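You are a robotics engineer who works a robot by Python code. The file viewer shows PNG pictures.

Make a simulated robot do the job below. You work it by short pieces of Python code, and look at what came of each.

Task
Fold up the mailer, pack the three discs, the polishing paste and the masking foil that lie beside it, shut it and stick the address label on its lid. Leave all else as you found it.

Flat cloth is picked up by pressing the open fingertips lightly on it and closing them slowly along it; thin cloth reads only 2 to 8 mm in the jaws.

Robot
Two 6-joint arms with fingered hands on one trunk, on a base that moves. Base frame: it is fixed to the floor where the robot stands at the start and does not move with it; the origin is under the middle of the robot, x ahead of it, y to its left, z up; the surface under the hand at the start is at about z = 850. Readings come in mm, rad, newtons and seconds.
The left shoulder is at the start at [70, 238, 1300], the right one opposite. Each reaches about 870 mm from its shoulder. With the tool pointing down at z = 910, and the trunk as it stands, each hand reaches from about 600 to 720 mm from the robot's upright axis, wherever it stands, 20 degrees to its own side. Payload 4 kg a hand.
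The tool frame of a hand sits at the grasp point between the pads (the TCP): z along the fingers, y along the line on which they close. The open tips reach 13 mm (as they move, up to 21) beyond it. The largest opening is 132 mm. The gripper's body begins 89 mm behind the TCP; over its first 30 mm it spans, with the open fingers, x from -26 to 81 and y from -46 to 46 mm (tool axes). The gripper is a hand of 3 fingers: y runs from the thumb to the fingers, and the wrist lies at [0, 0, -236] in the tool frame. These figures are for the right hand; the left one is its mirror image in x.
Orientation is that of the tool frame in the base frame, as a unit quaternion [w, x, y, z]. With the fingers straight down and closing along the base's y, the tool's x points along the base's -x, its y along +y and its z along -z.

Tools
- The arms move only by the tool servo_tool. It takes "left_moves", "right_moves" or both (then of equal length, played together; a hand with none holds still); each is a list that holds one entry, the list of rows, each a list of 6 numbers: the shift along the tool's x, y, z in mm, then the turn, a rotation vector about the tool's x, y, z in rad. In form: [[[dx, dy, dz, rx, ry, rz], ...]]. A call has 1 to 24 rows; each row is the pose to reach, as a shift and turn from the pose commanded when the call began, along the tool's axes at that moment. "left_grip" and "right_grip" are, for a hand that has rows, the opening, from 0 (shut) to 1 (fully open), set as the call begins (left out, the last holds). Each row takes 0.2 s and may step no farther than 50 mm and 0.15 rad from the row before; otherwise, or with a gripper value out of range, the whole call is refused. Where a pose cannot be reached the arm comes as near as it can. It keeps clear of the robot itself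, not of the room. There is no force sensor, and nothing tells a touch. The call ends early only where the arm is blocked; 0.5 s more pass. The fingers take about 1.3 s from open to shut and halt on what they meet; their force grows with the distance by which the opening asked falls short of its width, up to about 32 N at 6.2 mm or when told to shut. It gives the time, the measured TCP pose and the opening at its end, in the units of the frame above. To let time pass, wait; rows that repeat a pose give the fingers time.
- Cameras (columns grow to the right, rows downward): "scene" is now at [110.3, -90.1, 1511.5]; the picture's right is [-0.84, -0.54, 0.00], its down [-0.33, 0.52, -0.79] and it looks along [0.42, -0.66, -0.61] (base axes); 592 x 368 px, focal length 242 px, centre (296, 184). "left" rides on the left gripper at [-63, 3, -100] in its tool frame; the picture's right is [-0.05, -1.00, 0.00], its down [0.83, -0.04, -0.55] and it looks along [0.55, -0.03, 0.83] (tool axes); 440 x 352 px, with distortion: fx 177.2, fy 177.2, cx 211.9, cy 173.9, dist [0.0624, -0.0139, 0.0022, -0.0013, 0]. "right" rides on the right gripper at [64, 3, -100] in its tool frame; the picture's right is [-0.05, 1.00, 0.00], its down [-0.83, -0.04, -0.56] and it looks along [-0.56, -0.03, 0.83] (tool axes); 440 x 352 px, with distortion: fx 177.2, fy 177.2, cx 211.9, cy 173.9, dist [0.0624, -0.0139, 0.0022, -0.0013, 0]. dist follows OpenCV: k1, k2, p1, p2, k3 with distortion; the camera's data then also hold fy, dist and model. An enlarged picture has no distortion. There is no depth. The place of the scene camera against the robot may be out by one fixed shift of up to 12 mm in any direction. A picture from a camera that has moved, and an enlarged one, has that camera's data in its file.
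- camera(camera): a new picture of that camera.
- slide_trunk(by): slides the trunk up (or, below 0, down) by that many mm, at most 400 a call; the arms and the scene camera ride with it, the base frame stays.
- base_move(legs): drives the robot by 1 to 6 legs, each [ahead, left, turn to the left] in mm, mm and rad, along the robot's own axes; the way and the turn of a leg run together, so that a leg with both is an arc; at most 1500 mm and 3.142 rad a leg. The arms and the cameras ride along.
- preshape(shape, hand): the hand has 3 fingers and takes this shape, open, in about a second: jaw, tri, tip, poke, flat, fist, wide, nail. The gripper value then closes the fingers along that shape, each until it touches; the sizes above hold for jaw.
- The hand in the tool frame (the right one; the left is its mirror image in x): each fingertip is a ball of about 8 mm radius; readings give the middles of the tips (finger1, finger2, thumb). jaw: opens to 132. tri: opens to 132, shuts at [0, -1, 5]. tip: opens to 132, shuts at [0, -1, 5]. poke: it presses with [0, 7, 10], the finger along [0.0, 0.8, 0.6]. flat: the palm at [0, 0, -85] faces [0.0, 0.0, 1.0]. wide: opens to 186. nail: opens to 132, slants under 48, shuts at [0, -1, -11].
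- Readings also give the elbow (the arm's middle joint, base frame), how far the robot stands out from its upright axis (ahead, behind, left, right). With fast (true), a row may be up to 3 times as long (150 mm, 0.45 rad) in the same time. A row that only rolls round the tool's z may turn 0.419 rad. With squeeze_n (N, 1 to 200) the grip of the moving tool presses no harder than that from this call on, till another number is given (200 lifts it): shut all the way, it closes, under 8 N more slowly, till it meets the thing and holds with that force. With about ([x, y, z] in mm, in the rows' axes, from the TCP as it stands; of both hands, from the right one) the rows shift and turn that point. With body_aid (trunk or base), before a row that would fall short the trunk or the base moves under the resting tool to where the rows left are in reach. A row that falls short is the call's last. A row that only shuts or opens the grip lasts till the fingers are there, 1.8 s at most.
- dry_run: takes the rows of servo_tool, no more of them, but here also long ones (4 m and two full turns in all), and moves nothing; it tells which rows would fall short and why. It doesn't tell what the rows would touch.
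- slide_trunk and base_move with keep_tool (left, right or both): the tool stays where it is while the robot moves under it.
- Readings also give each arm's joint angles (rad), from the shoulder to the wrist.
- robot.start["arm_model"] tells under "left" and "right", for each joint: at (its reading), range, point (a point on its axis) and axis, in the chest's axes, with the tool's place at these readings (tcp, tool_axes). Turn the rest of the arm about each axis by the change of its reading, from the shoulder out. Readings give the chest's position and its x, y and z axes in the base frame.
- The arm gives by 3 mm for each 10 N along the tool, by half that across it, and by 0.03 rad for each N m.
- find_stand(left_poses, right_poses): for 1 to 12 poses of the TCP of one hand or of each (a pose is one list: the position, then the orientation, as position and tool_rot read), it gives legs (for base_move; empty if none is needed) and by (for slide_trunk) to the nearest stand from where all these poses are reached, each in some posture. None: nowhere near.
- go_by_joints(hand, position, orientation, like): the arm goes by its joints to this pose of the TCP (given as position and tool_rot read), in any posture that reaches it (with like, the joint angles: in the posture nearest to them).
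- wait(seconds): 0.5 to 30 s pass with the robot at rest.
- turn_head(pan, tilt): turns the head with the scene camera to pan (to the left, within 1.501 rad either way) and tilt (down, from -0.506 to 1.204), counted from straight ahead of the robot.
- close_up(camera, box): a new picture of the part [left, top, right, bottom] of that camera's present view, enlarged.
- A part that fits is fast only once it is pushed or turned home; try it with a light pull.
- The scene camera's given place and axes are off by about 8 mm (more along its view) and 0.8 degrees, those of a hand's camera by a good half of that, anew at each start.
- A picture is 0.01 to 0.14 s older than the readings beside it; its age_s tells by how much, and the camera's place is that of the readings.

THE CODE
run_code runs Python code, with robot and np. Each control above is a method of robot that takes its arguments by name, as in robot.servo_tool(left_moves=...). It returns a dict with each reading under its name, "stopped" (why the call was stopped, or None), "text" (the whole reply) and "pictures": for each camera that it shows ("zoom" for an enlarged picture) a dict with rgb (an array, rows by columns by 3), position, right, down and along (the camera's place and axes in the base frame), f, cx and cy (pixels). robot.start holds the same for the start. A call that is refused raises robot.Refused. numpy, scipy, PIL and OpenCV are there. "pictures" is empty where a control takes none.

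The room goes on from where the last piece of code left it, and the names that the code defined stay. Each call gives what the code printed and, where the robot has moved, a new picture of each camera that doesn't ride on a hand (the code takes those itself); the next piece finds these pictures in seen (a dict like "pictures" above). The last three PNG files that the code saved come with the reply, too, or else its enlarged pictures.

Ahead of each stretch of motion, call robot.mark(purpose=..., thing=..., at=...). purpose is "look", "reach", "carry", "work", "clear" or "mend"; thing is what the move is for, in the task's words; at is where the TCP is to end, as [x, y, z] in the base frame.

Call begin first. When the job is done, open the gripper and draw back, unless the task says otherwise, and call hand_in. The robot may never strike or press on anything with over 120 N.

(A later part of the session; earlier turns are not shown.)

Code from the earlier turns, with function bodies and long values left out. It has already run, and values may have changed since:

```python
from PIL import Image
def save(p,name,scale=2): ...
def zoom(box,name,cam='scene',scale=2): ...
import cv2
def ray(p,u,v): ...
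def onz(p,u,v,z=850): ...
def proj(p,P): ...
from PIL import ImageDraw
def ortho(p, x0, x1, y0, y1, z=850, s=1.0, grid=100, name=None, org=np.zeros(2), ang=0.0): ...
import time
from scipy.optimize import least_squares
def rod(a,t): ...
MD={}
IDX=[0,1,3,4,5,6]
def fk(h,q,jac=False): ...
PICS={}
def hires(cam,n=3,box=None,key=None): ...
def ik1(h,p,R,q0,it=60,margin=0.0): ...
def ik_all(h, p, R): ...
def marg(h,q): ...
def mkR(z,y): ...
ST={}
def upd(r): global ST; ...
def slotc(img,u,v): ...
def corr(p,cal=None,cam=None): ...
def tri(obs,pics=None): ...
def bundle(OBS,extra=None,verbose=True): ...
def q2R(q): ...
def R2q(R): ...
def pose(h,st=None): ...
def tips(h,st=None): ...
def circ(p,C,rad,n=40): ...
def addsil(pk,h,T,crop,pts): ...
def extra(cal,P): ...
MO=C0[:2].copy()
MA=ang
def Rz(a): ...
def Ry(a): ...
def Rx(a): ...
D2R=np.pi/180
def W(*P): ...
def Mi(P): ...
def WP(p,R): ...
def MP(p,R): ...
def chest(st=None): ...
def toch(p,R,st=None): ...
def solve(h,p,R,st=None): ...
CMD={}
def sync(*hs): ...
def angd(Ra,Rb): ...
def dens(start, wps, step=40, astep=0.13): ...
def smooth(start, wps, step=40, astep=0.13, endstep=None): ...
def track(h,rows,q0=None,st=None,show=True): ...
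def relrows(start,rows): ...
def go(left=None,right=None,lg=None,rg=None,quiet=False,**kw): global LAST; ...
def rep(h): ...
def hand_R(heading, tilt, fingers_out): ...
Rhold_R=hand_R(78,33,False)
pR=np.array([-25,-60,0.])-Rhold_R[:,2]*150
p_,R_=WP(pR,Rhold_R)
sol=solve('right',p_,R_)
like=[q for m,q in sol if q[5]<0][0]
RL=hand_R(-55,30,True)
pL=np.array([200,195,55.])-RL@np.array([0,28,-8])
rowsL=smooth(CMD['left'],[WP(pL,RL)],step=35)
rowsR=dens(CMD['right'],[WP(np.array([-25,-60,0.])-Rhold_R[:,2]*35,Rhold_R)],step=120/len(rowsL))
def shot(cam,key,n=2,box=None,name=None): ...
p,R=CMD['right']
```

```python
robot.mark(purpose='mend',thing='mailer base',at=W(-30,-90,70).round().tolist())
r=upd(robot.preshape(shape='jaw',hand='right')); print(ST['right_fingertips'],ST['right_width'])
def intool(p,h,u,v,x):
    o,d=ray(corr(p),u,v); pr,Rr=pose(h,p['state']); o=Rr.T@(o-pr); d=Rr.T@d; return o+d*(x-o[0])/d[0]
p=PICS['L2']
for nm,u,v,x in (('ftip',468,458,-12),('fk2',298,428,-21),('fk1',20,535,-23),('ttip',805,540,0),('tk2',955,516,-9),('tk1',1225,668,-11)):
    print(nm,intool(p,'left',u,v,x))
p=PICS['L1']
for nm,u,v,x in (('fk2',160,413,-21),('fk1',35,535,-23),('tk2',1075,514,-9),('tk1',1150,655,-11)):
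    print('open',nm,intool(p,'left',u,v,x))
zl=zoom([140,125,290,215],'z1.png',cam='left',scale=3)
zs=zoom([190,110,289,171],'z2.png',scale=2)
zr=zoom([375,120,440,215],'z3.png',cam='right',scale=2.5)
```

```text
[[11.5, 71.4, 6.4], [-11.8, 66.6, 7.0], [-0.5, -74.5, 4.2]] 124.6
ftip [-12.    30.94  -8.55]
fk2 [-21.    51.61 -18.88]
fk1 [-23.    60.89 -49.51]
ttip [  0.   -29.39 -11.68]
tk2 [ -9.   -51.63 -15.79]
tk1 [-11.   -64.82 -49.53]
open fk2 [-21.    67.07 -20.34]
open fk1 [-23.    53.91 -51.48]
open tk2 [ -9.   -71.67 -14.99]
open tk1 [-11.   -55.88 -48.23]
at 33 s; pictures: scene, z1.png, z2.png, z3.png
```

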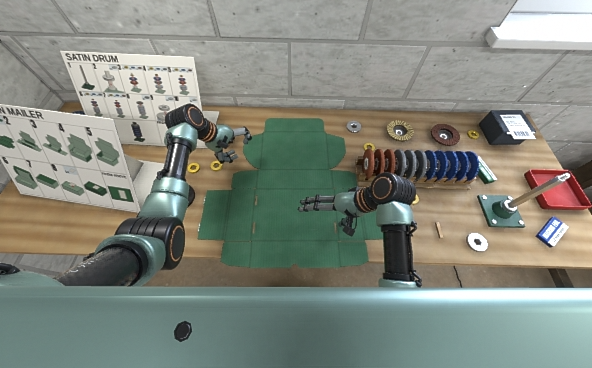

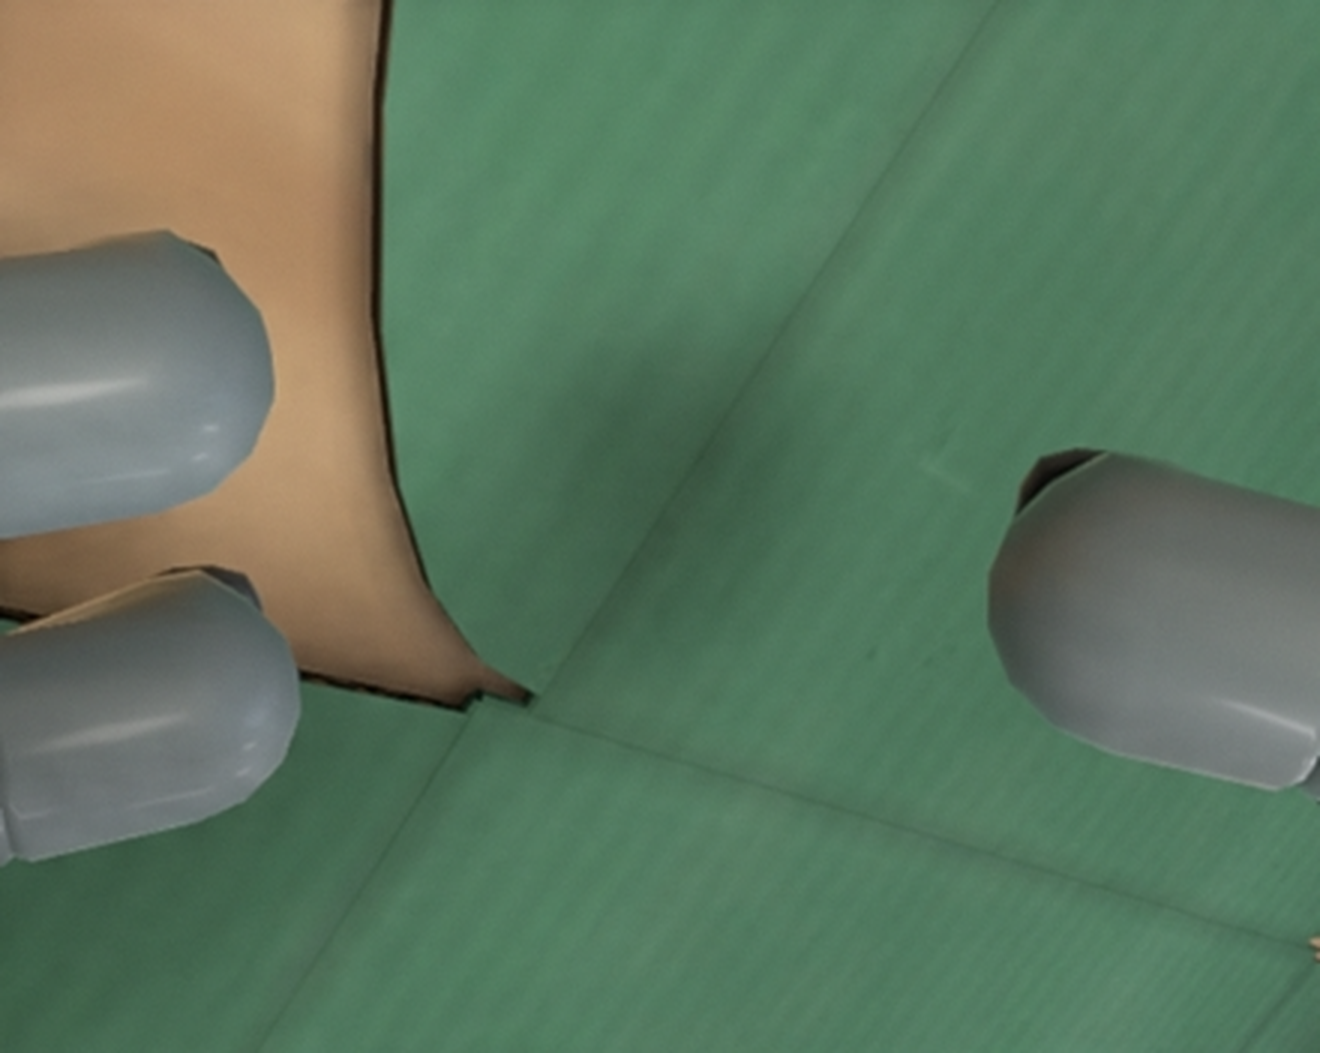

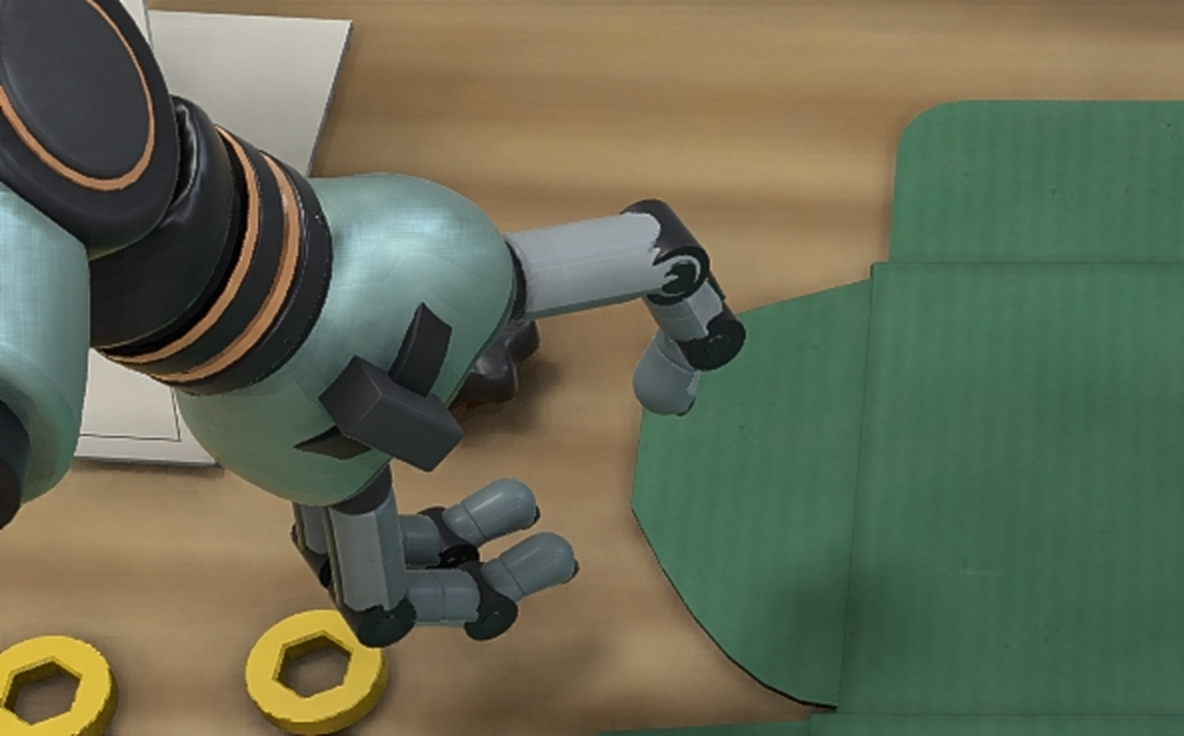

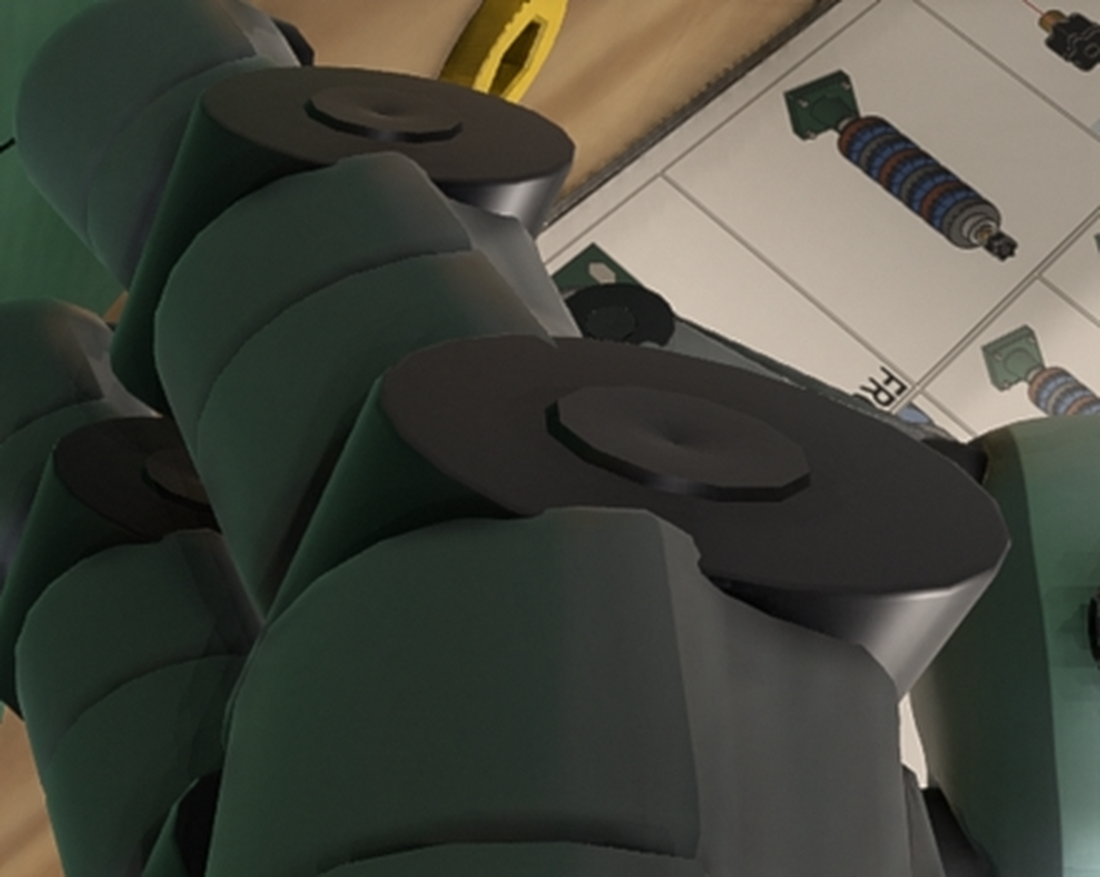

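```python
from matplotlib.path import Path as MPath
```

```text
Traceback (most recent call last):
  File "code23", line 2, in <module>
    from matplotlib.path import Path as MPath
ModuleNotFoundError: No module named 'matplotlib'
at 33 s; pictures: none, as the robot has not moved
```

```python
PAN={}
def addp(n,par,hp,ha,poly): PAN[n]=dict(par=par,hp=np.array(hp,float),ha=np.array(ha,float),poly=np.array(poly,float))
addp('base',None,[0,0,0],[0,0,1],[(-90,-133.5),(90,-133.5),(90,133.5),(-90,133.5)])
addp('front','base',[-90,0,0],[0,1,0],[(-90,-131),(-90,131),(-168.5,131),(-168.5,11),(-158,5),(-158,-5),(-168.5,-11),(-168.5,-131)])
addp('back','base',[90,0,0],[0,-1,0],[(90,-131),(168.5,-131),(168.5,131),(90,131)])
addp('lid','back',[168.5,0,0],[0,-1,0],[(168.5,-123),(344,-123),(344,123),(168.5,123)])
addp('tuck','lid',[344,0,0],[0,-1,0],[(344,-118),(399,-118),(412,-113),(417,-100),(417,100),(412,113),(399,118),(344,118)])
for sn,s in (('L',1),('R',-1)):
    ear=[(93,131),(93,213),(97,216),(150,216),(162,191),(166,131)]
    addp('fe'+sn,'front',[0,131*s,0],[s,0,0],[(-x,y*s) for x,y in ear])
    addp('re'+sn,'back',[0,131*s,0],[s,0,0],[(x,y*s) for x,y in ear])
    addp('du'+sn,'lid',[0,123*s,0],[s,0,0],[(x,y*s) for x,y in [(171,123),(173,136),(180,150),(198,167),(220,180),(245,191.5),(312,191.5),(337,123)]])
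    addp('ou'+sn,'base',[0,133.5*s,0],[s,0,0],[(x,y*s) for x,y in [(-91.5,133.5),(91.5,133.5),(91.5,213),(-91.5,213)]])
    addp('ri'+sn,'ou'+sn,[0,213*s,0],[s,0,0],[(x,y*s) for x,y in [(-86.5,213),(86.5,213),(86.5,219),(-86.5,219)]])
    addp('in'+sn,'ri'+sn,[0,219*s,0],[s,0,0],[(x,y*s) for x,y in [(-86.5,219),(86.5,219),(84,296),(-84,296)]])
SLOTS=[[(sx*a,sy*b) for a,b in ((29.5,125.3),(65.5,125.3),(65.5,129.7),(29.5,129.7))] for sx in (1,-1) for sy in (1,-1)]
MS={k:0.0 for k in PAN}; MS.update(x=MO[0],y=MO[1],yaw=np.degrees(MA),z=850.7,pitch=0.0,roll=0.0)
def frames(ms):
    F={}
    for n,p in PAN.items():
        if p['par'] is None: F[n]=(Rz(ms['yaw']*D2R)@Ry(-ms['pitch']*D2R)@Rx(ms['roll']*D2R),np.array([ms['x'],ms['y'],ms['z']]))
        else:
            Rp,tp=F[p['par']]; Rj=rod(p['ha'],ms[n]*D2R); F[n]=(Rp@Rj,Rp@(p['hp']-Rj@p['hp'])+tp)
    return F
def mpt(n,x,y,z=0,ms=None):
    R,t=frames(ms or MS)[n]; return R@np.array([x,y,z],float)+t
def inpoly(poly,P):
    x,y=P[:,0],P[:,1]; ins=np.zeros(len(P),bool)
    for (x1,y1),(x2,y2) in zip(poly,np.roll(poly,-1,0)):
        if y1!=y2: ins^=((y1>y)!=(y2>y))&(x<(x2-x1)*(y-y1)/(y2-y1)+x1)
    return ins
SAMP=[]
for n,p in PAN.items():
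    for poly in [p['poly']]+([np.array(s_) for s_ in SLOTS] if n=='base' else []):
        for a,b in zip(poly,np.roll(poly,-1,0)):
            L=np.linalg.norm(b-a)
            if L<5: continue
            k=max(1,int(L/5))
            for t in (np.arange(k)+.5)/k: SAMP.append((n,np.r_[a+(b-a)*t,0],np.r_[(b-a)/L,0]))
SN=np.array([s[0] for s in SAMP]); SP=np.array([s[1] for s in SAMP]); SD=np.array([s[2] for s in SAMP])
SI={n:np.where(SN==n)[0] for n in PAN}
def spts(ms):
    F=frames(ms); P=np.zeros_like(SP); D=P.copy()
    for n,ii in SI.items(): R,t=F[n]; P[ii]=SP[ii]@R.T+t; D[ii]=SD[ii]@R.T
    return P,D,F
def visible(o,P,F):
    vis=np.ones(len(P),bool)
    for n,(R,t) in F.items():
        ol=R.T@(o-t); Pl=(P-t)@R; dz=Pl[:,2]-ol[2]; s=-ol[2]/np.where(np.abs(dz)<1e-9,1e-9,dz)
        Hp=ol+s[:,None]*(Pl-ol); dist=(1-s)*np.linalg.norm(Pl-ol,axis=1)
        vis&=~((s>0)&(dist>2.5)&inpoly(PAN[n]['poly'],Hp))
    return vis
def green(img):
    a=cv2.GaussianBlur(img,(0,0),0.8).astype(np.float32); r_,g_,b_=a[...,0],a[...,1],a[...,2]
    return (g_-r_>0.2*g_)&(g_-b_>0.06*g_)&(g_>25)
def fitm(keys,free,ms=None,radii=(14,9,6,4,3),only=None,prior=None):
    ms=dict(ms or MS); ps=[corr(PICS[k]) for k in keys]; ms0=dict(ms)
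    labs=[cv2.GaussianBlur(cv2.cvtColor(p['rgb'],cv2.COLOR_RGB2LAB).astype(np.float32),(0,0),0.9) for p in ps]; gm=[green(p['rgb']).astype(np.float32) for p in ps]
    for Rr in radii:
        P,D,F=spts(ms); tg=[]
        for p,lab,g in zip(ps,labs,gm):
            uv=proj(p,P); t=proj(p,P+D)-uv; t/=np.linalg.norm(t,axis=1,keepdims=True)+1e-9; nrm=np.stack([-t[:,1],t[:,0]],1)
            h,w=lab.shape[:2]; ok=visible(p['position'],P,F)&(uv[:,0]>30)&(uv[:,0]<w-30)&(uv[:,1]>30)&(uv[:,1]<h-30)
            if only: ok&=np.isin(SN,only)
            ii=np.where(ok)[0]
            if len(ii)==0: tg.append(None); continue
            ss=np.arange(-Rr-3,Rr+3.01,0.5); XY=(uv[ii,None,:]+ss[None,:,None]*nrm[ii,None,:]-.5).astype(np.float32)
            pr=cv2.remap(lab,XY[...,0],XY[...,1],cv2.INTER_LINEAR); gg=cv2.remap(g,XY[...,0],XY[...,1],cv2.INTER_LINEAR)
            gr=np.linalg.norm((pr[:,7:-5]-pr[:,5:-7])*[1,2,2],axis=2)*(np.maximum(gg[:,12:],gg[:,:-12])>0.5)
            sc=np.sqrt(gr)*np.exp(-0.5*(ss[6:-6]/Rr)**2); j=sc.argmax(1); good=gr[np.arange(len(ii)),j]>2.0
            tg.append((ii[good],(uv[ii]+ss[6:-6][j,None]*nrm[ii])[good],nrm[ii][good]))
        def res(x):
            m=dict(ms); m.update(zip(free,x)); P,_,_=spts(m)
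            return np.concatenate([((proj(p,P[t[0]])-t[1])*t[2]).sum(1) for p,t in zip(ps,tg) if t is not None]+[0.05*(x-np.array([ms0[k] for k in free]))])
        s=least_squares(res,[ms[k] for k in free],loss='cauchy',f_scale=max(1.0,Rr/4)); ms.update(zip(free,s.x))
    print('fit',{k:round(float(ms[k]),1) for k in free},'med %.2f'%np.median(np.abs(s.fun)))
    return ms
def overlay(key,name,ms=None,crop=None,scale=1.0,extra=None):
    p=corr(PICS[key]); P,D,F=spts(ms or MS); v=visible(p['position'],P,F); uv=proj(p,P[v])*scale
    im=Image.fromarray(p['rgb']); im=im.resize((int(im.width*scale),int(im.height*scale)),Image.LANCZOS); d=ImageDraw.Draw(im)
    for u,w in uv: d.rectangle([u-1,w-1,u,w],fill=(255,0,255))
    if extra is not None:
        for u,w in proj(p,extra)*scale: d.ellipse([u-3,w-3,u+3,w+3],outline=(255,255,0))
    if crop: im=im.crop([c*scale for c in crop])
    im.save(name)
def setM():
    global MO,MA
    MO=np.array([MS['x'],MS['y']]); MA=MS['yaw']*D2R
r=upd(robot.wait(seconds=0.5)); rep('left'); rep('right')
shot('scene','S4',4,box=[170,80,420,290]); shot('left','L2',2); shot('right','R2',2)
for ks in (['S4'],['L2'],['R2']): fitm(ks,['x','y','yaw'])
m=fitm(['S4','L2','R2'],['x','y','yaw','z'],radii=(25,14,9,6,4,3)); MS.update(m)
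overlay('S4','a.png'); overlay('R2','b.png')
```

```text
left t 33.1 M pos [213.4 173.3  60.7] err [-2.8  1.4 -1.4] rot err [-0.0, -0.001, 0.001] w 40.4 tips [[205.3, 205.5, 55.8], [185.8, 191.6, 55.7], [224.7, 156.7, 86.2]]
right t 33.1 M pos [-29.5 -89.1  69.6] err [-0.5  1.6  0.2] rot err [-0.0, -0.0, 0.001] w 131.3 tips [[-27.2, -24.7, 105.3], [-4.7, -28.2, 105.5], [-41.5, -148.1, 25.5]]
fit {'x': 417.1, 'y': 132.9, 'yaw': 13.8} med 0.56
fit {'x': 417.4, 'y': 129.7, 'yaw': 13.9} med 0.51
fit {'x': 418.2, 'y': 131.1, 'yaw': 14.0} med 0.52
fit {'x': 417.4, 'y': 131.6, 'yaw': 13.8, 'z': 851.5} med 0.54
at 33 s; pictures: scene, a.png, b.png
```

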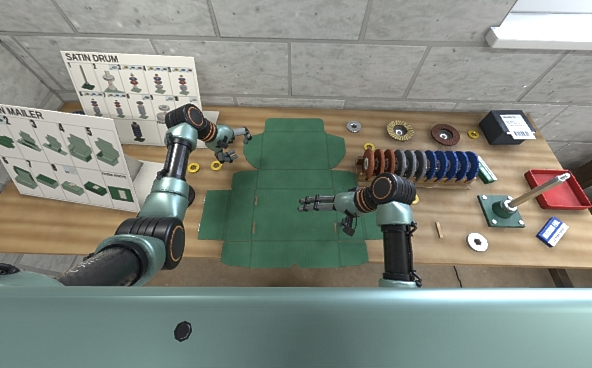

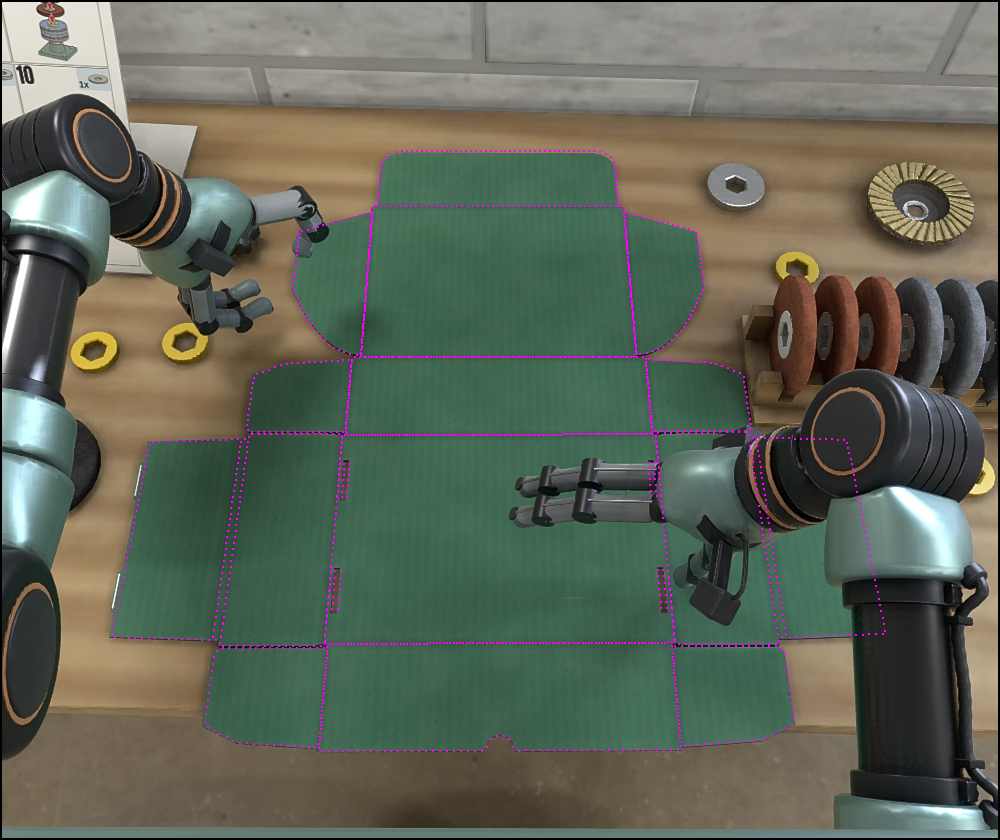

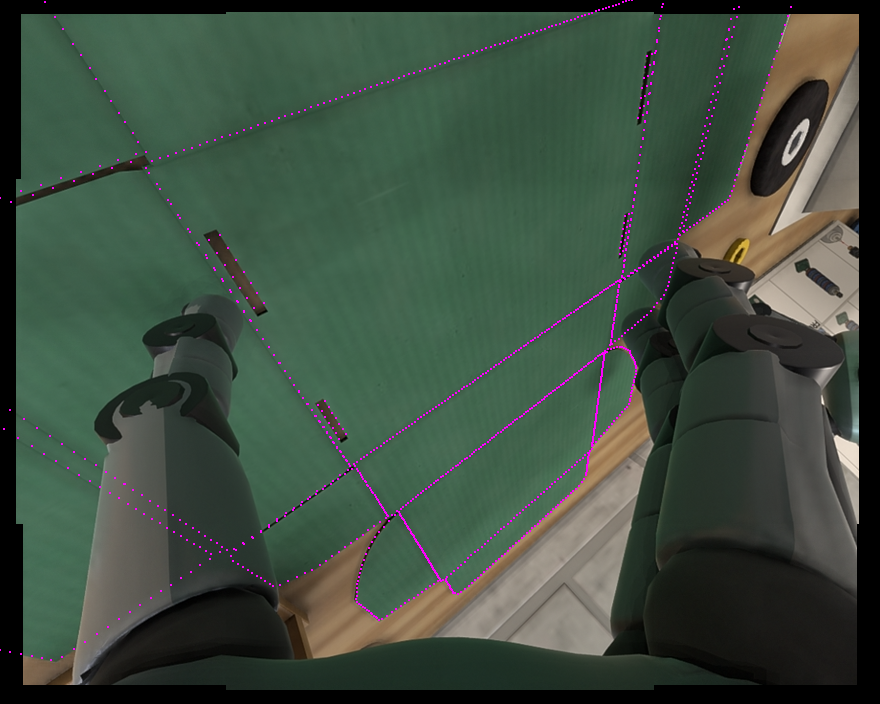

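```python
ZT=850.0; setM()
e1=onz(corr(PICS['S3']),430,768,850); e2=onz(corr(PICS['S3']),1700,800,850)
ortho(corr(PICS['S3']),-175,-110,-420,420,z=850,s=1.8,grid=20,name='a.png',org=MO,ang=MA)
THUMB=np.array([0,-9,4.]); HOOKF=np.array([0,29.3,-11.2]); HOOKT=np.array([0,-30,-12.])
def at(pt,R,off): return np.array(pt,float)-R@off,R
for hd,tl,y in ((90,40,-10),(90,45,-5),(95,42,-5),(100,40,-5)):
    R=hand_R(hd,tl,False)
    print(hd,tl,y,[[ (m,q.round(2).tolist()) for m,q in solve('right',*WP(*at([x,y,8],R,THUMB))) if q[5]<0][:1] for x in (-76,-171)])
def lidpose(th,X=268,Yh=158,zl=-8.5,dx=0):
    f=np.clip((th-10)/90,0,1); R=hand_R(-72-f*50,48,True); Rl=Ry(-th*D2R)
    return at(np.array([90+dx,0,0])+Rl@np.array([X-90,Yh,zl]),Rl@R,HOOKF)
rows=dens(CMD['left'],[WP(*lidpose(th,dx=-95)) for th in range(10,126,5)])
Q,_=track('left',rows); print(Q[::4].round(2))
for th in (10,40,70,90,105,120):
    p,R=lidpose(th); print(th,'wrist',(p-236*R[:,2]).round(),'cam',(p+R@[-75,0,-100]).round())
```

```text
90 40 -10 [[(np.float64(0.12), [-0.22, -0.28, 0.0, 1.76, 0.42, -1.57, -1.65])], [(np.float64(0.04), [-0.53, -0.36, 0.0, 1.97, 0.37, -1.55, -1.78])]]
90 45 -5 [[(np.float64(0.17), [-0.22, -0.23, 0.0, 1.72, 0.56, -1.55, -1.65])], [(np.float64(0.11), [-0.52, -0.3, 0.0, 1.93, 0.52, -1.53, -1.77])]]
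95 42 -5 [[(np.float64(0.14), [-0.18, -0.26, 0.0, 1.7, 0.47, -1.62, -1.7])], [(np.float64(0.06), [-0.48, -0.34, 0.0, 1.93, 0.41, -1.6, -1.83])]]
100 40 -5 [[(np.float64(0.12), [-0.14, -0.28, 0.0, 1.68, 0.4, -1.68, -1.76])], [(np.float64(0.03), [-0.45, -0.37, 0.0, 1.92, 0.33, -1.67, -1.89])]]
left rows 27 err 0.0 min margin 0.35 at 20 [-0.62  0.3   0.    2.16  1.34 -0.62 -0.06] max step 0.32 end [-0.77  0.17  0.    1.82  2.37 -0.84 -1.62]
[[ 0.44  0.1   0.    1.15  0.63 -1.28  1.98]
 [ 0.3   0.14  0.    1.17  1.05 -1.18  1.44]
 [ 0.12  0.19  0.    1.52  1.13 -1.17  1.19]
 [-0.08  0.25  0.    1.82  1.17 -1.08  0.9 ]
 [-0.34  0.31  0.    2.05  1.2  -0.88  0.54]
 [-0.62  0.3   0.    2.16  1.34 -0.62 -0.06]
 [-0.78  0.21  0.    1.99  2.12 -0.64 -1.21]]
10 wrist [192. 298. 184.] cam [309. 225. 112.]
40 wrist [119. 305. 238.] cam [236. 206. 218.]
70 wrist [ 10. 300. 260.] cam [112. 183. 272.]
90 wrist [-74. 290. 244.] cam [ 17. 166. 266.]
105 wrist [-134.  283.  205.] cam [-49. 158. 238.]
120 wrist [-180.  283.  140.] cam [-106.  158.  194.]
at 33 s; pictures: a.png
```

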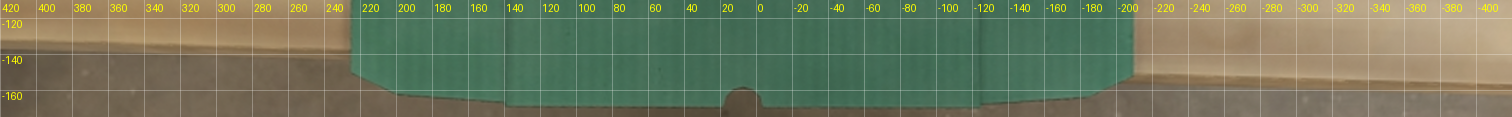

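```python
def anchor(h):
    # in free air: take the measured pose as the commanded one
    CMD[h]=pose(h)
anchor('left'); anchor('right')
RH=hand_R(90,45,False)
robot.mark(purpose='reach',thing='mailer base',at=W(-76,-3,12).round().tolist())
rowsR=smooth(CMD['right'],[WP(*at([-55,-50,68],hand_R(86,40,False),THUMB)),WP(*at([-76,-5,30],RH,THUMB))],step=11)
RLh=hand_R(-72,48,True)
rowsL=smooth(CMD['left'],[WP(*at([168,222,36],RLh,HOOKF))],step=8,astep=0.05)
track('right',rowsR); track('left',rowsL)
go(left=rowsL,right=rowsR,rg=0)
print(ST['right_fingertips'],ST['chest position'])
```

```text
right rows 10 err 0.0 min margin 0.15 at 9 [-0.23 -0.25  0.    1.79  0.54 -1.61 -1.62] max step 0.04 end [-0.23 -0.25  0.    1.79  0.54 -1.61 -1.62]
left rows 9 err 0.0 min margin 0.51 at 0 [ 0.47  0.11  0.    1.13  0.58 -1.33  2.06] max step 0.07 end [ 0.46  0.25  0.    0.96  1.07 -1.34  1.59]
left t 35.1 M pos [196.4 187.3  56.2] err [19.8 -8.1  5.9] rot err [0.157, 0.079, 0.156] w 40.4 tips [[193.3, 219.4, 46.9], [172.0, 208.4, 47.1], [203.9, 172.8, 84.3]]
right t 35.1 M pos [-48.3 -58.   77.3] err [ 27.7 -56.6  38.1] rot err [-0.125, 0.011, -0.117] w 90.5 tips [[-55.7, -13.5, 105.8], [-31.4, -15.9, 104.0], [-52.9, -98.9, 40.5]]
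[[12.7, 51.7, 4.1], [-11.7, 51.0, 5.7], [-0.3, -55.1, 3.9]] [13.4, 32.7, 1396.9]
at 35 s; pictures: scene
```

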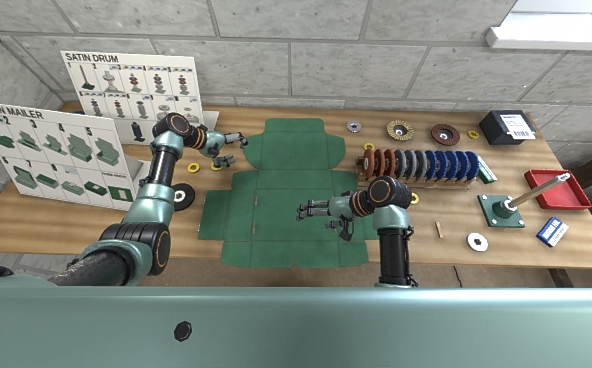

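```python
print(LAST['text']); print(LAST.keys())
```

```text
t: 35.1
left_position: [563.4, 360.4, 906.2]
left_tool_rot: [0.108, -0.332, 0.886, -0.307]
left_width: 40.4
left_shape: nail
left_fingertips: [[-11.9, 29.3, -11.3], [12.1, 29.2, -11.1], [0.3, -30.1, -12.1]]
left_joint angles: [0.442, 0.175, 0.0, 1.124, 0.782, -1.335, 1.906]
left_elbow: [169.2, 369.4, 1124.9]
right_position: [384.4, 63.7, 927.3]
right_tool_rot: [-0.022, -0.058, 0.944, 0.323]
right_width: 90.5
right_shape: jaw
right_fingertips: [[12.7, 51.7, 4.1], [-11.7, 51.0, 5.7], [-0.3, -55.1, 3.9]]
right_joint angles: [-0.194, -0.178, 0.0, 1.967, 0.489, -1.703, -1.417]
right_elbow: [90.8, -132.3, 1084.6]
right hand out of reach, approached as far as the arm can: row 4 (row 4: the arm would meet the robot's body; short by 11.0 mm and 0.052 rad)
left joints allow a turn about the tool's z of: [4.887, -1.047]
right joints allow a turn about the tool's z of: [4.363, -1.571]
trunk travel left (down, up): [-846.0, 94.0]
robot x, y, heading: [13.4, 31.6, 0.229]
stands out: [659.0, 264.0, 380.0, 301.0]
chest position: [13.4, 32.7, 1396.9]
chest axes: [[0.973, 0.2307, -0.0021], [-0.2307, 0.973, -0.0004], [0.0019, 0.0009, 1.0]]
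head pan, tilt: [0.0, 1.051]
dict_keys(['stopped', 'text', 't', 'left_position', 'left_tool_rot', 'left_width', 'left_shape', 'left_fingertips', 'left_joint angles', 'left_elbow', 'right_position', 'right_tool_rot', 'right_width', 'right_shape', 'right_fingertips', 'right_joint angles', 'right_elbow', 'right hand out of reach, approached as far as the arm can', "left joints allow a turn about the tool's z of", "right joints allow a turn about the tool's z of", 'trunk travel left (down, up)', 'robot x, y, heading', 'stands out', 'chest position', 'chest axes', 'head pan, tilt', 'pictures'])
at 35 s; pictures: none, as the robot has not moved
```

```python
r=upd(robot.wait(seconds=0.5)); print(ST['t'],ST['right_width'],ST['right_fingertips'])
anchor('left'); anchor('right')
def dry(left=None,right=None):
    rows={h:list(r_) for h,r_ in (('left',left),('right',right)) if r_}
    n=max(len(r_) for r_ in rows.values())
    for h in rows: rows[h]+= [rows[h][-1]]*(n-len(rows[h]))
    ii=np.unique(np.linspace(0,n-1,min(n,24)).round().astype(int))
    return robot.dry_run(**{h+'_moves':[relrows(CMD[h],[rows[h][i] for i in ii])] for h in rows})
t0=time.time()
d=dry(right=dens(CMD['right'],[WP(*at([-76,-5,10],RH,THUMB))],step=10)); print(d, time.time()-t0)
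R=hand_R(90,60,False)
d=dry(right=dens(CMD['right'],[WP(*at([-60,-40,40],R,THUMB)),WP(*at([-76,-30,10],R,THUMB))],step=10)); print(d)
```

```text
37.6 17.6 [[11.8, 13.6, 5.8], [-12.0, 14.6, 5.8], [-0.6, -22.2, 4.2]]
{'stopped': None, 'text': "right hand would fall short: row 1, 2, 3, 4, 5, 6, 7, 8, 9 (row 1: the arm would meet the robot's body; short by 6.0 mm and 0.017 rad; no clear posture reaches the last pose from here; it does with the base 71.0 mm ahead and 71.0 to the left; it does with the tool turned by [0.14, 0.175, 0.14] rad about the base axes; with body_aid the robot looks for a place from which the rows are in reach)\nright fingertips at the last pose, as now bent (base frame): [[329.0, 123.0, 874.0], [352.0, 130.0, 875.0], [347.0, 100.0, 850.0]]", 'right hand would fall short': "row 1, 2, 3, 4, 5, 6, 7, 8, 9 (row 1: the arm would meet the robot's body; short by 6.0 mm and 0.017 rad; no clear posture reaches the last pose from here; it does with the base 71.0 mm ahead and 71.0 to the left; it does with the tool turned by [0.14, 0.175, 0.14] rad about the base axes; with body_aid the robot looks for a place from which the rows are in reach)", 'right fingertips at the last pose, as now bent (base frame)': [[329.0, 123.0, 874.0], [352.0, 130.0, 875.0], [347.0, 100.0, 850.0]], 'pictures': {}} 0.3626723289489746
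{'stopped': None, 'text': 'every row is in reach\nright fingertips at the last pose, as now bent (base frame): [[336.0, 95.0, 878.0], [359.0, 101.0, 879.0], [352.0, 79.0, 848.0]]', 'every row is in reach': '', 'right fingertips at the last pose, as now bent (base frame)': [[336.0, 95.0, 878.0], [359.0, 101.0, 879.0], [352.0, 79.0, 848.0]], 'pictures': {}}
at 38 s; pictures: scene
```

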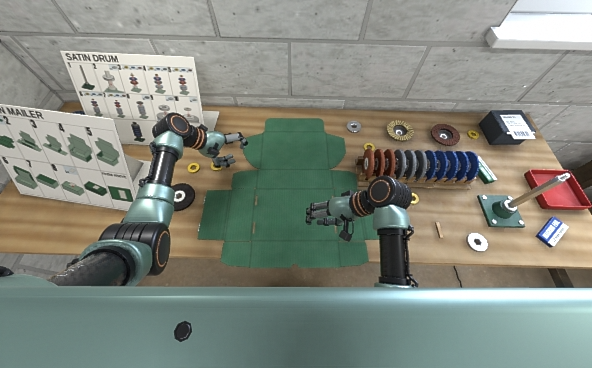

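```python
c,A=chest()
def okw(w):
    R=A@hand_R(60,25,False); p=c+A@np.array(w,float)+236.4*R[:,2]
    d=robot.dry_run(right_moves=[relrows(CMD['right'],[(p,R)])]); return 'every row' in d['text']
t0=time.time()
for z in (-400,-300,-200):
    for x in (200,280,360,440,520):
        lo,hi=-260,-60
        if not okw([x,lo,z]): print(z,x,'none'); continue
        for k in range(5):
            mid=(lo+hi)/2
            if okw([x,mid,z]): lo=mid
            else: hi=mid
        R=hand_R(60,25,False); qs=[q for q in ik_all('right',np.array([x,lo,z])+236.4*R[:,2],R) if q[1]<1.5]
        print(z,x,'ymax',lo,qs[0][:4].round(2) if qs else None,fk('right',qs[0],True)[3][2].round() if qs else None)
print(time.time()-t0)
```

```text
-400 200 ymax -203.75 [-0.61 -0.13  0.    1.88] [ -92. -196. -277.]
-400 280 ymax -191.25 [-0.38 -0.15  0.    1.74] [ -22. -188. -305.]
-400 360 ymax -178.75 [-0.14 -0.16  0.    1.53] [  54. -186. -317.]
-400 440 ymax -166.25 [ 0.13 -0.15  0.    1.24] [ 137. -187. -309.]
-400 520 ymax -147.5 [ 0.46 -0.16  0.    0.77] [ 234. -186. -270.]
-300 200 ymax -216.25 [-0.7  -0.13  0.    2.24] [-114. -194. -262.]
-300 280 ymax -210.0 [-0.43 -0.14  0.    2.09] [ -36. -192. -301.]
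-300 360 ymax -197.5 [-0.17 -0.15  0.    1.89] [  44. -187. -316.]
-300 440 ymax -185.0 [ 0.08 -0.15  0.    1.62] [ 123. -188. -312.]
-300 520 ymax -172.5 [ 0.35 -0.14  0.    1.27] [ 204. -190. -287.]
-200 200 none
-200 280 ymax -222.5 [-0.36 -0.12  0.    2.37] [ -17. -199. -308.]
-200 360 ymax -210.0 [-0.1  -0.15  0.    2.14] [  66. -189. -318.]
-200 440 ymax -197.5 [ 0.14 -0.15  0.    1.87] [ 142. -188. -308.]
-200 520 ymax -185.0 [ 0.38 -0.14  0.    1.54] [ 214. -191. -282.]
17.260364055633545
at 38 s; pictures: scene
```

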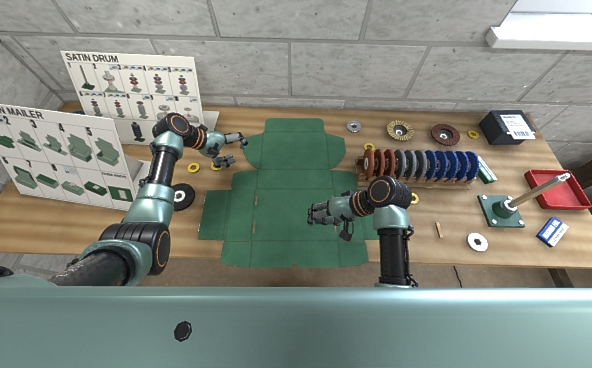

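```python
def marg(h,q):
    r_=MD[h]['rng']; m=min(min(q[i]-r_[i,0],r_[i,1]-q[i]) for i in IDX)
    return min(m,q[1]+0.14+0.35*max(0,q[0]-0.55))
def go(left=None,right=None,lg=None,rg=None,quiet=False,check=True,**kw):
    global LAST
    rows={h:list(r_) for h,r_ in (('left',left),('right',right)) if r_}
    n=max(len(r_) for r_ in rows.values())
    for h in rows: rows[h]+= [rows[h][-1]]*(n-len(rows[h]))
    if check:
        d=dry(**rows)
        if 'every row is in reach' not in d['text']: raise RuntimeError('DRY: '+d['text'])
    nch=int(np.ceil(n/24)); cuts=np.linspace(0,n,nch+1).round().astype(int)
    for a,b in zip(cuts[:-1],cuts[1:]):
        args=dict(kw)
        for h in rows: args[h+'_moves']=[relrows(CMD[h],rows[h][a:b])]
        if a==0:
            if lg is not None: args['left_grip']=float(lg)
            if rg is not None: args['right_grip']=float(rg)
        r=upd(robot.servo_tool(**args)); LAST=r
        for h in rows: CMD[h]=rows[h][b-1]
        if r.get('stopped') or 'out of reach' in r['text'] or 'blocked' in r['text']:
            print(r['text'])
            for h in rows: rep(h)
            raise RuntimeError('call ended early')
    if not quiet:
        for h in rows: rep(h)
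r=upd(robot.wait(seconds=0.5)); anchor('left'); anchor('right'); print(ST['right_width'],ST['right_fingertips'])
RH=hand_R(90,48,False)
robot.mark(purpose='reach',thing='mailer base',at=W(-76,-45,8).round().tolist())
rowsR=smooth(CMD['right'],[WP(*at([-74,-50,30],RH,THUMB)),WP(*at([-76,-47,14],RH,THUMB))],step=14)+[WP(*at([-76,-47,9.5],RH,THUMB)),WP(*at([-76,-47,6.5],RH,THUMB))]
rowsL=smooth(CMD['left'],[WP(*at([168,228,36],RLh,HOOKF))],step=8,astep=0.04)
track('right',rowsR+dens(rowsR[-1],[WP(*at([-176,-39,3],RH,THUMB))])); track('left',rowsL)
go(left=rowsL,right=rowsR)
print(ST['right_fingertips'],ST['chest position'])
```

```text
0.0 [[11.9, 4.1, 5.7], [-13.0, 3.3, 6.1], [-0.2, -6.6, 4.0]]
right rows 10 err 0.0 min margin 0.01 at 0 [-0.21 -0.13  0.    1.93  0.58 -1.67 -1.44] max step 0.10 end [-0.51 -0.11  0.    1.91  0.75 -1.49 -1.73]
left rows 6 err 0.0 min margin 0.33 at 0 [ 0.45  0.19  0.    1.08  0.83 -1.33  1.85] max step 0.06 end [ 0.46  0.26  0.    0.95  1.08 -1.35  1.58]
left t 40.5 M pos [177.7 201.5  52.9] err [1.  0.1 2.6] rot err [0.006, -0.005, 0.006] w 40.4 tips [[180.2, 231.9, 38.9], [157.5, 224.2, 38.7], [180.7, 190.6, 83.3]]
right t 40.5 M pos [-76.  -43.4  14.5] err [ 0.   0.6 -1.4] rot err [0.001, 0.004, 0.002] w 0.0 tips [[-88.0, -43.9, 12.0], [-63.8, -42.6, 11.1], [-76.1, -43.5, 14.5]]
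[[12.0, -2.2, 1.3], [-12.2, -2.0, 2.8], [0.1, -0.1, -0.1]] [13.2, 32.9, 1400.9]
at 40 s; pictures: scene
```

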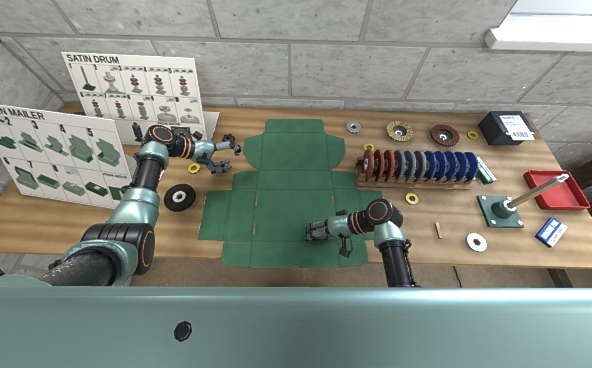

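```python
p,R=CMD['right']
go(right=[(p-[0,0,2.5],R),(p-[0,0,4.5],R),(p-[0,0,4.5],R)]); rep('left')
print(ST['right_fingertips'],ST['chest position'])
save(robot.camera(camera='right')['pictures']['right'],'a.png',2)
```

```text
right t 43.5 M pos [-76.  -43.7  13.1] err [0.  0.3 1.7] rot err [-0.008, 0.001, 0.0] w 0.0 tips [[-88.0, -42.4, 9.8], [-63.6, -42.3, 10.3], [-76.6, -42.6, 12.5]]
left t 43.5 M pos [177.3 201.6  53. ] err [0.7 0.2 2.7] rot err [0.006, -0.005, 0.006] w 40.4 tips [[179.8, 232.0, 39.0], [157.1, 224.3, 38.8], [180.4, 190.7, 83.4]]
[[12.0, -1.6, 3.2], [-12.4, -1.1, 2.9], [0.6, 0.3, 1.2]] [12.8, 31.5, 1399.3]
at 43 s; pictures: scene, a.png
```

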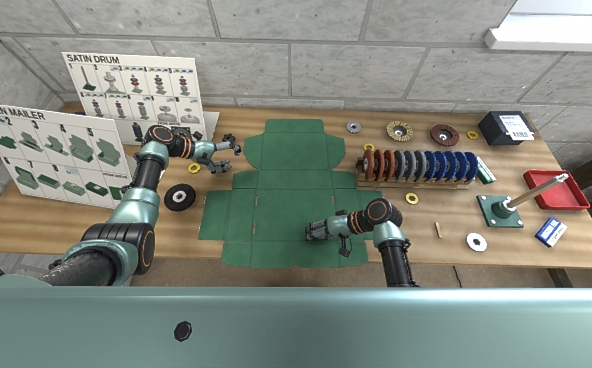

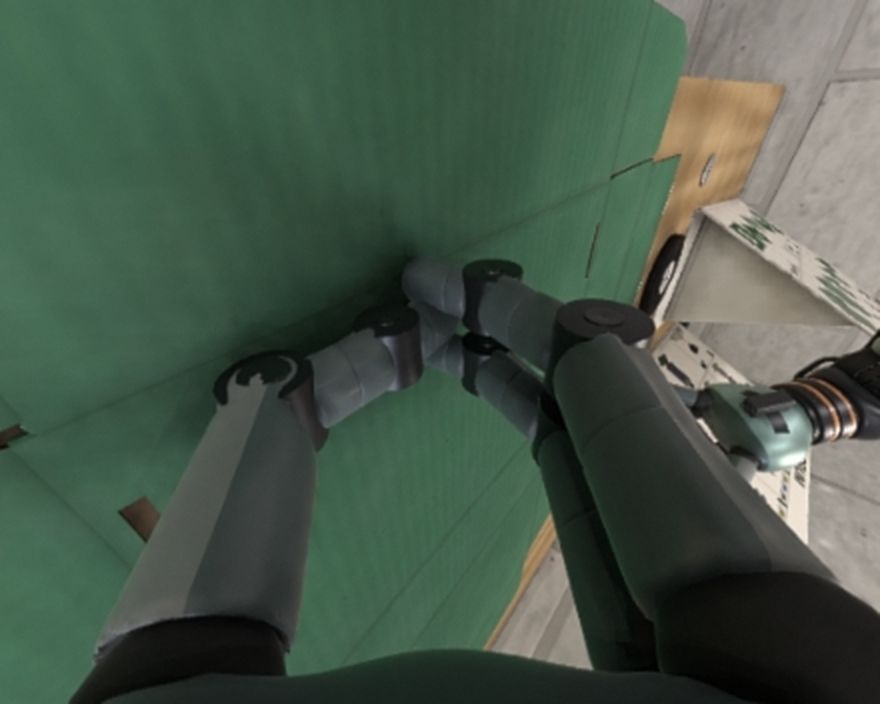

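```python
pM,RM_=MP(*CMD['right'])
robot.mark(purpose='work',thing='mailer',at=W(pM+[-100,8,0]).round().tolist())
wps=[WP(pM+[-10,4,0],RM_),WP(pM+[-24,8,0],RM_),WP(pM+[-70,9,0],Rz(-1.7*D2R)@RM_),WP(pM+[-90,9,0],Rz(-1.7*D2R)@RM_),WP(pM+[-100,9,0],Rz(-1.7*D2R)@RM_)]
rows=dens(CMD['right'],wps,step=15); track('right',rows)
go(right=rows); 
print(ST['right_fingertips'],ST['chest position'])
def look(tag,cams='slr',box=[150,90,430,290],n=3):
    ks=[]
    if 's' in cams: shot('scene','S'+tag,n,box=box); ks.append('S'+tag)
    if 'l' in cams: shot('left','L'+tag,2); ks.append('L'+tag)
    if 'r' in cams: shot('right','R'+tag,2); ks.append('R'+tag)
    return ks
def sheet(keys,name,ms=None,h=620):
    ims=[]
    for k in keys:
        overlay(k,'_t.png',ms=ms,scale=h/PICS[k]['rgb'].shape[0]); ims.append(Image.open('_t.png').copy())
    import os; os.remove('_t.png')
    S=Image.new('RGB',(sum(i.width for i in ims),h)); x=0
    for i in ims: S.paste(i,(x,0)); x+=i.width
    S.save(name)
ks=look('5')
m=dict(MS); c_=W(np.array([-176+76*np.cos(1.7*D2R)+44*np.sin(1.7*D2R),-35+44-76*np.sin(1.7*D2R),0])); m.update(x=c_[0],y=c_[1],yaw=MS['yaw']-1.7)
m=fitm(ks,['x','y','yaw','z','pitch','back','lid'],ms=m,radii=(25,14,9,6,4,3))
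sheet(ks[:2],'a.png',m)
```

```text
right rows 9 err 0.0 min margin 0.02 at 8 [-0.52 -0.12  0.    1.9   0.74 -1.45 -1.73] max step 0.04 end [-0.52 -0.12  0.    1.9   0.74 -1.45 -1.73]
right t 45.8 M pos [-174.1  -34.9   12.6] err [1.9 0.1 1.2] rot err [0.001, -0.006, 0.007] w 0.0 tips [[-185.8, -33.1, 8.6], [-162.1, -31.6, 10.5], [-173.9, -34.5, 10.6]]
[[11.8, -1.9, 3.8], [-11.9, 0.8, 4.1], [-0.2, -1.2, 1.6]] [13.2, 31.4, 1399.2]
fit {'x': 342.0, 'y': 114.2, 'yaw': 14.0, 'z': 853.0, 'pitch': 1.8, 'back': -5.3, 'lid': 4.6} med 0.73
at 47 s; pictures: scene, a.png
```

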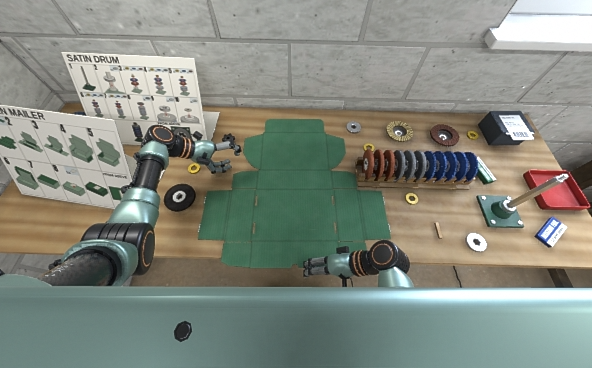

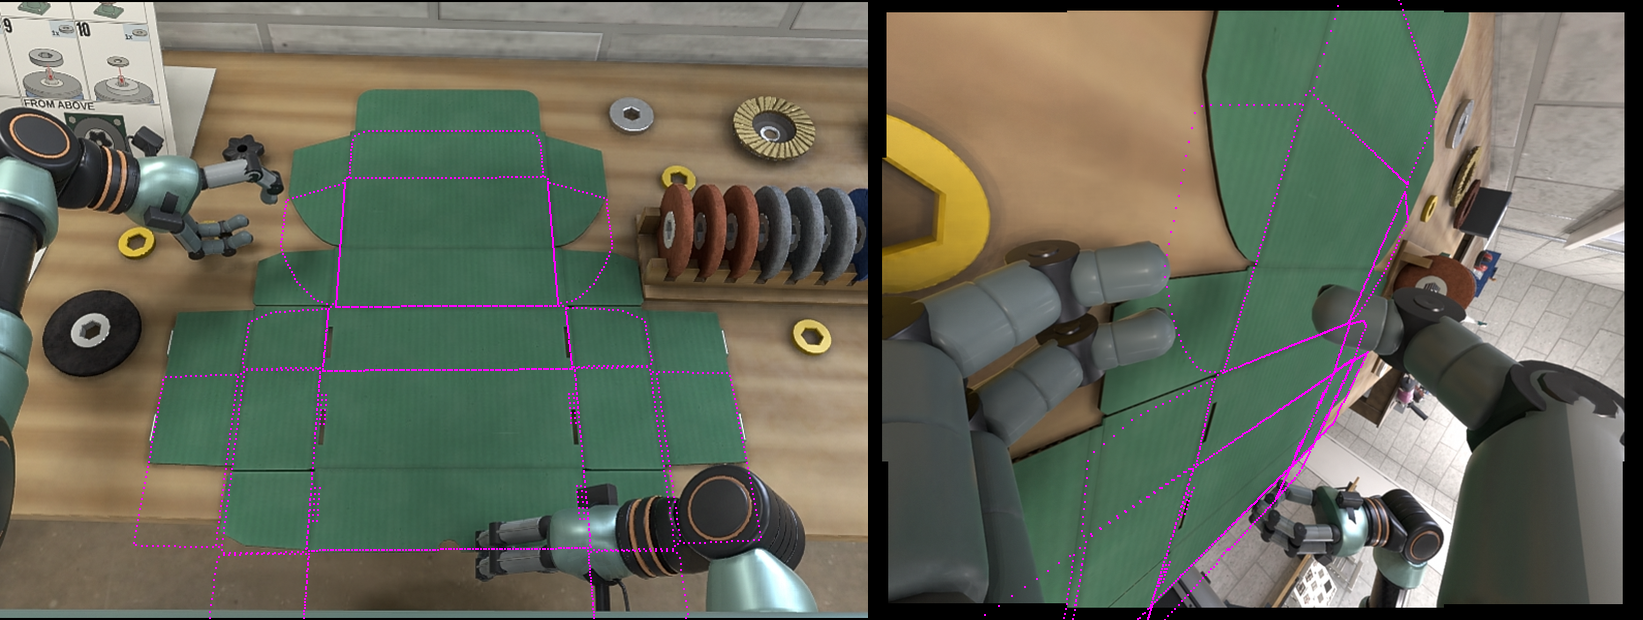

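```python
m=fitm(ks[:2],['x','y','yaw']); MS.update(m); setM()
def fpose(th,Y=-80,r=66,off=8.7,R=None):
    t=th*D2R; u=np.array([-np.cos(t),0,np.sin(t)]); n=np.array([np.sin(t),0,np.cos(t)])
    return at(np.array([-90,Y,1])+r*u-off*n,RF if R is None else R,HOOKT)
def stand(dx=0,dy=0,dz=0,dyaw=0):
    st=dict(ST); c,A=chest(); st['chest position']=c+A@np.array([dx,dy,dz]); st['chest axes']=(Rz(dyaw)@A).T; return st
def q0for(h,p,R,st,sign=-1):
    s=[q for m,q in solve(h,p,R,st) if q[5]*sign>0 and q[1]<1.5]; return s[0]
st=stand(-75)
for hd,tl,Y in ((40,32,-85),(45,32,-90),(50,32,-80),(45,36,-80)):
    RF=hand_R(hd,tl,False); rows=[WP(*fpose(th,Y)) for th in range(-5,131,9)]
    print(hd,tl,Y,end=' '); track('right',rows,q0for('right',*rows[0],st),st)
for hd,tl,Y in ((-90,45,55),(-90,35,70),(-90,30,75)):
    R=hand_R(hd,tl,True); print(hd,tl,[(m,q.round(2).tolist()) for m,q in solve('left',*WP(*at([15,Y,20],R,HOOKF)),st) if q[5]<0][:1])
```

```text
fit {'x': 417.2, 'y': 131.5, 'yaw': 13.5} med 0.54
40 32 -85 right rows 16 err 39.9 min margin -0.26 at 1 [-0.48 -0.4   0.    1.93  0.1  -1.08 -1.  ] max step 0.04 end [-0.16 -0.38  0.    1.87  0.03 -1.31 -0.84]
45 32 -90 right rows 16 err 14.3 min margin -0.26 at 4 [-0.46 -0.4   0.    2.02  0.11 -1.23 -1.06] max step 0.04 end [-0.14 -0.33  0.    1.86  0.1  -1.36 -0.9 ]
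50 32 -80 right rows 16 err 20.0 min margin -0.26 at 3 [-0.45 -0.4   0.    1.98  0.14 -1.24 -1.14] max step 0.04 end [-0.12 -0.34  0.    1.84  0.12 -1.39 -0.98]
45 36 -80 right rows 16 err 14.3 min margin -0.26 at 4 [-0.49 -0.4   0.    2.02  0.19 -1.17 -1.1 ] max step 0.04 end [-0.17 -0.34  0.    1.87  0.16 -1.3  -0.93]
-90 45 [(np.float64(0.05), [0.31, -0.09, 0.0, 1.17, 0.7, -1.49, 1.54])]
-90 35 [(np.float64(0.01), [0.31, -0.13, 0.0, 1.25, 0.48, -1.53, 1.6])]
-90 30 [(np.float64(-0.03), [0.31, -0.17, 0.0, 1.27, 0.36, -1.55, 1.62])]
at 47 s; pictures: none, as the robot has not moved
```

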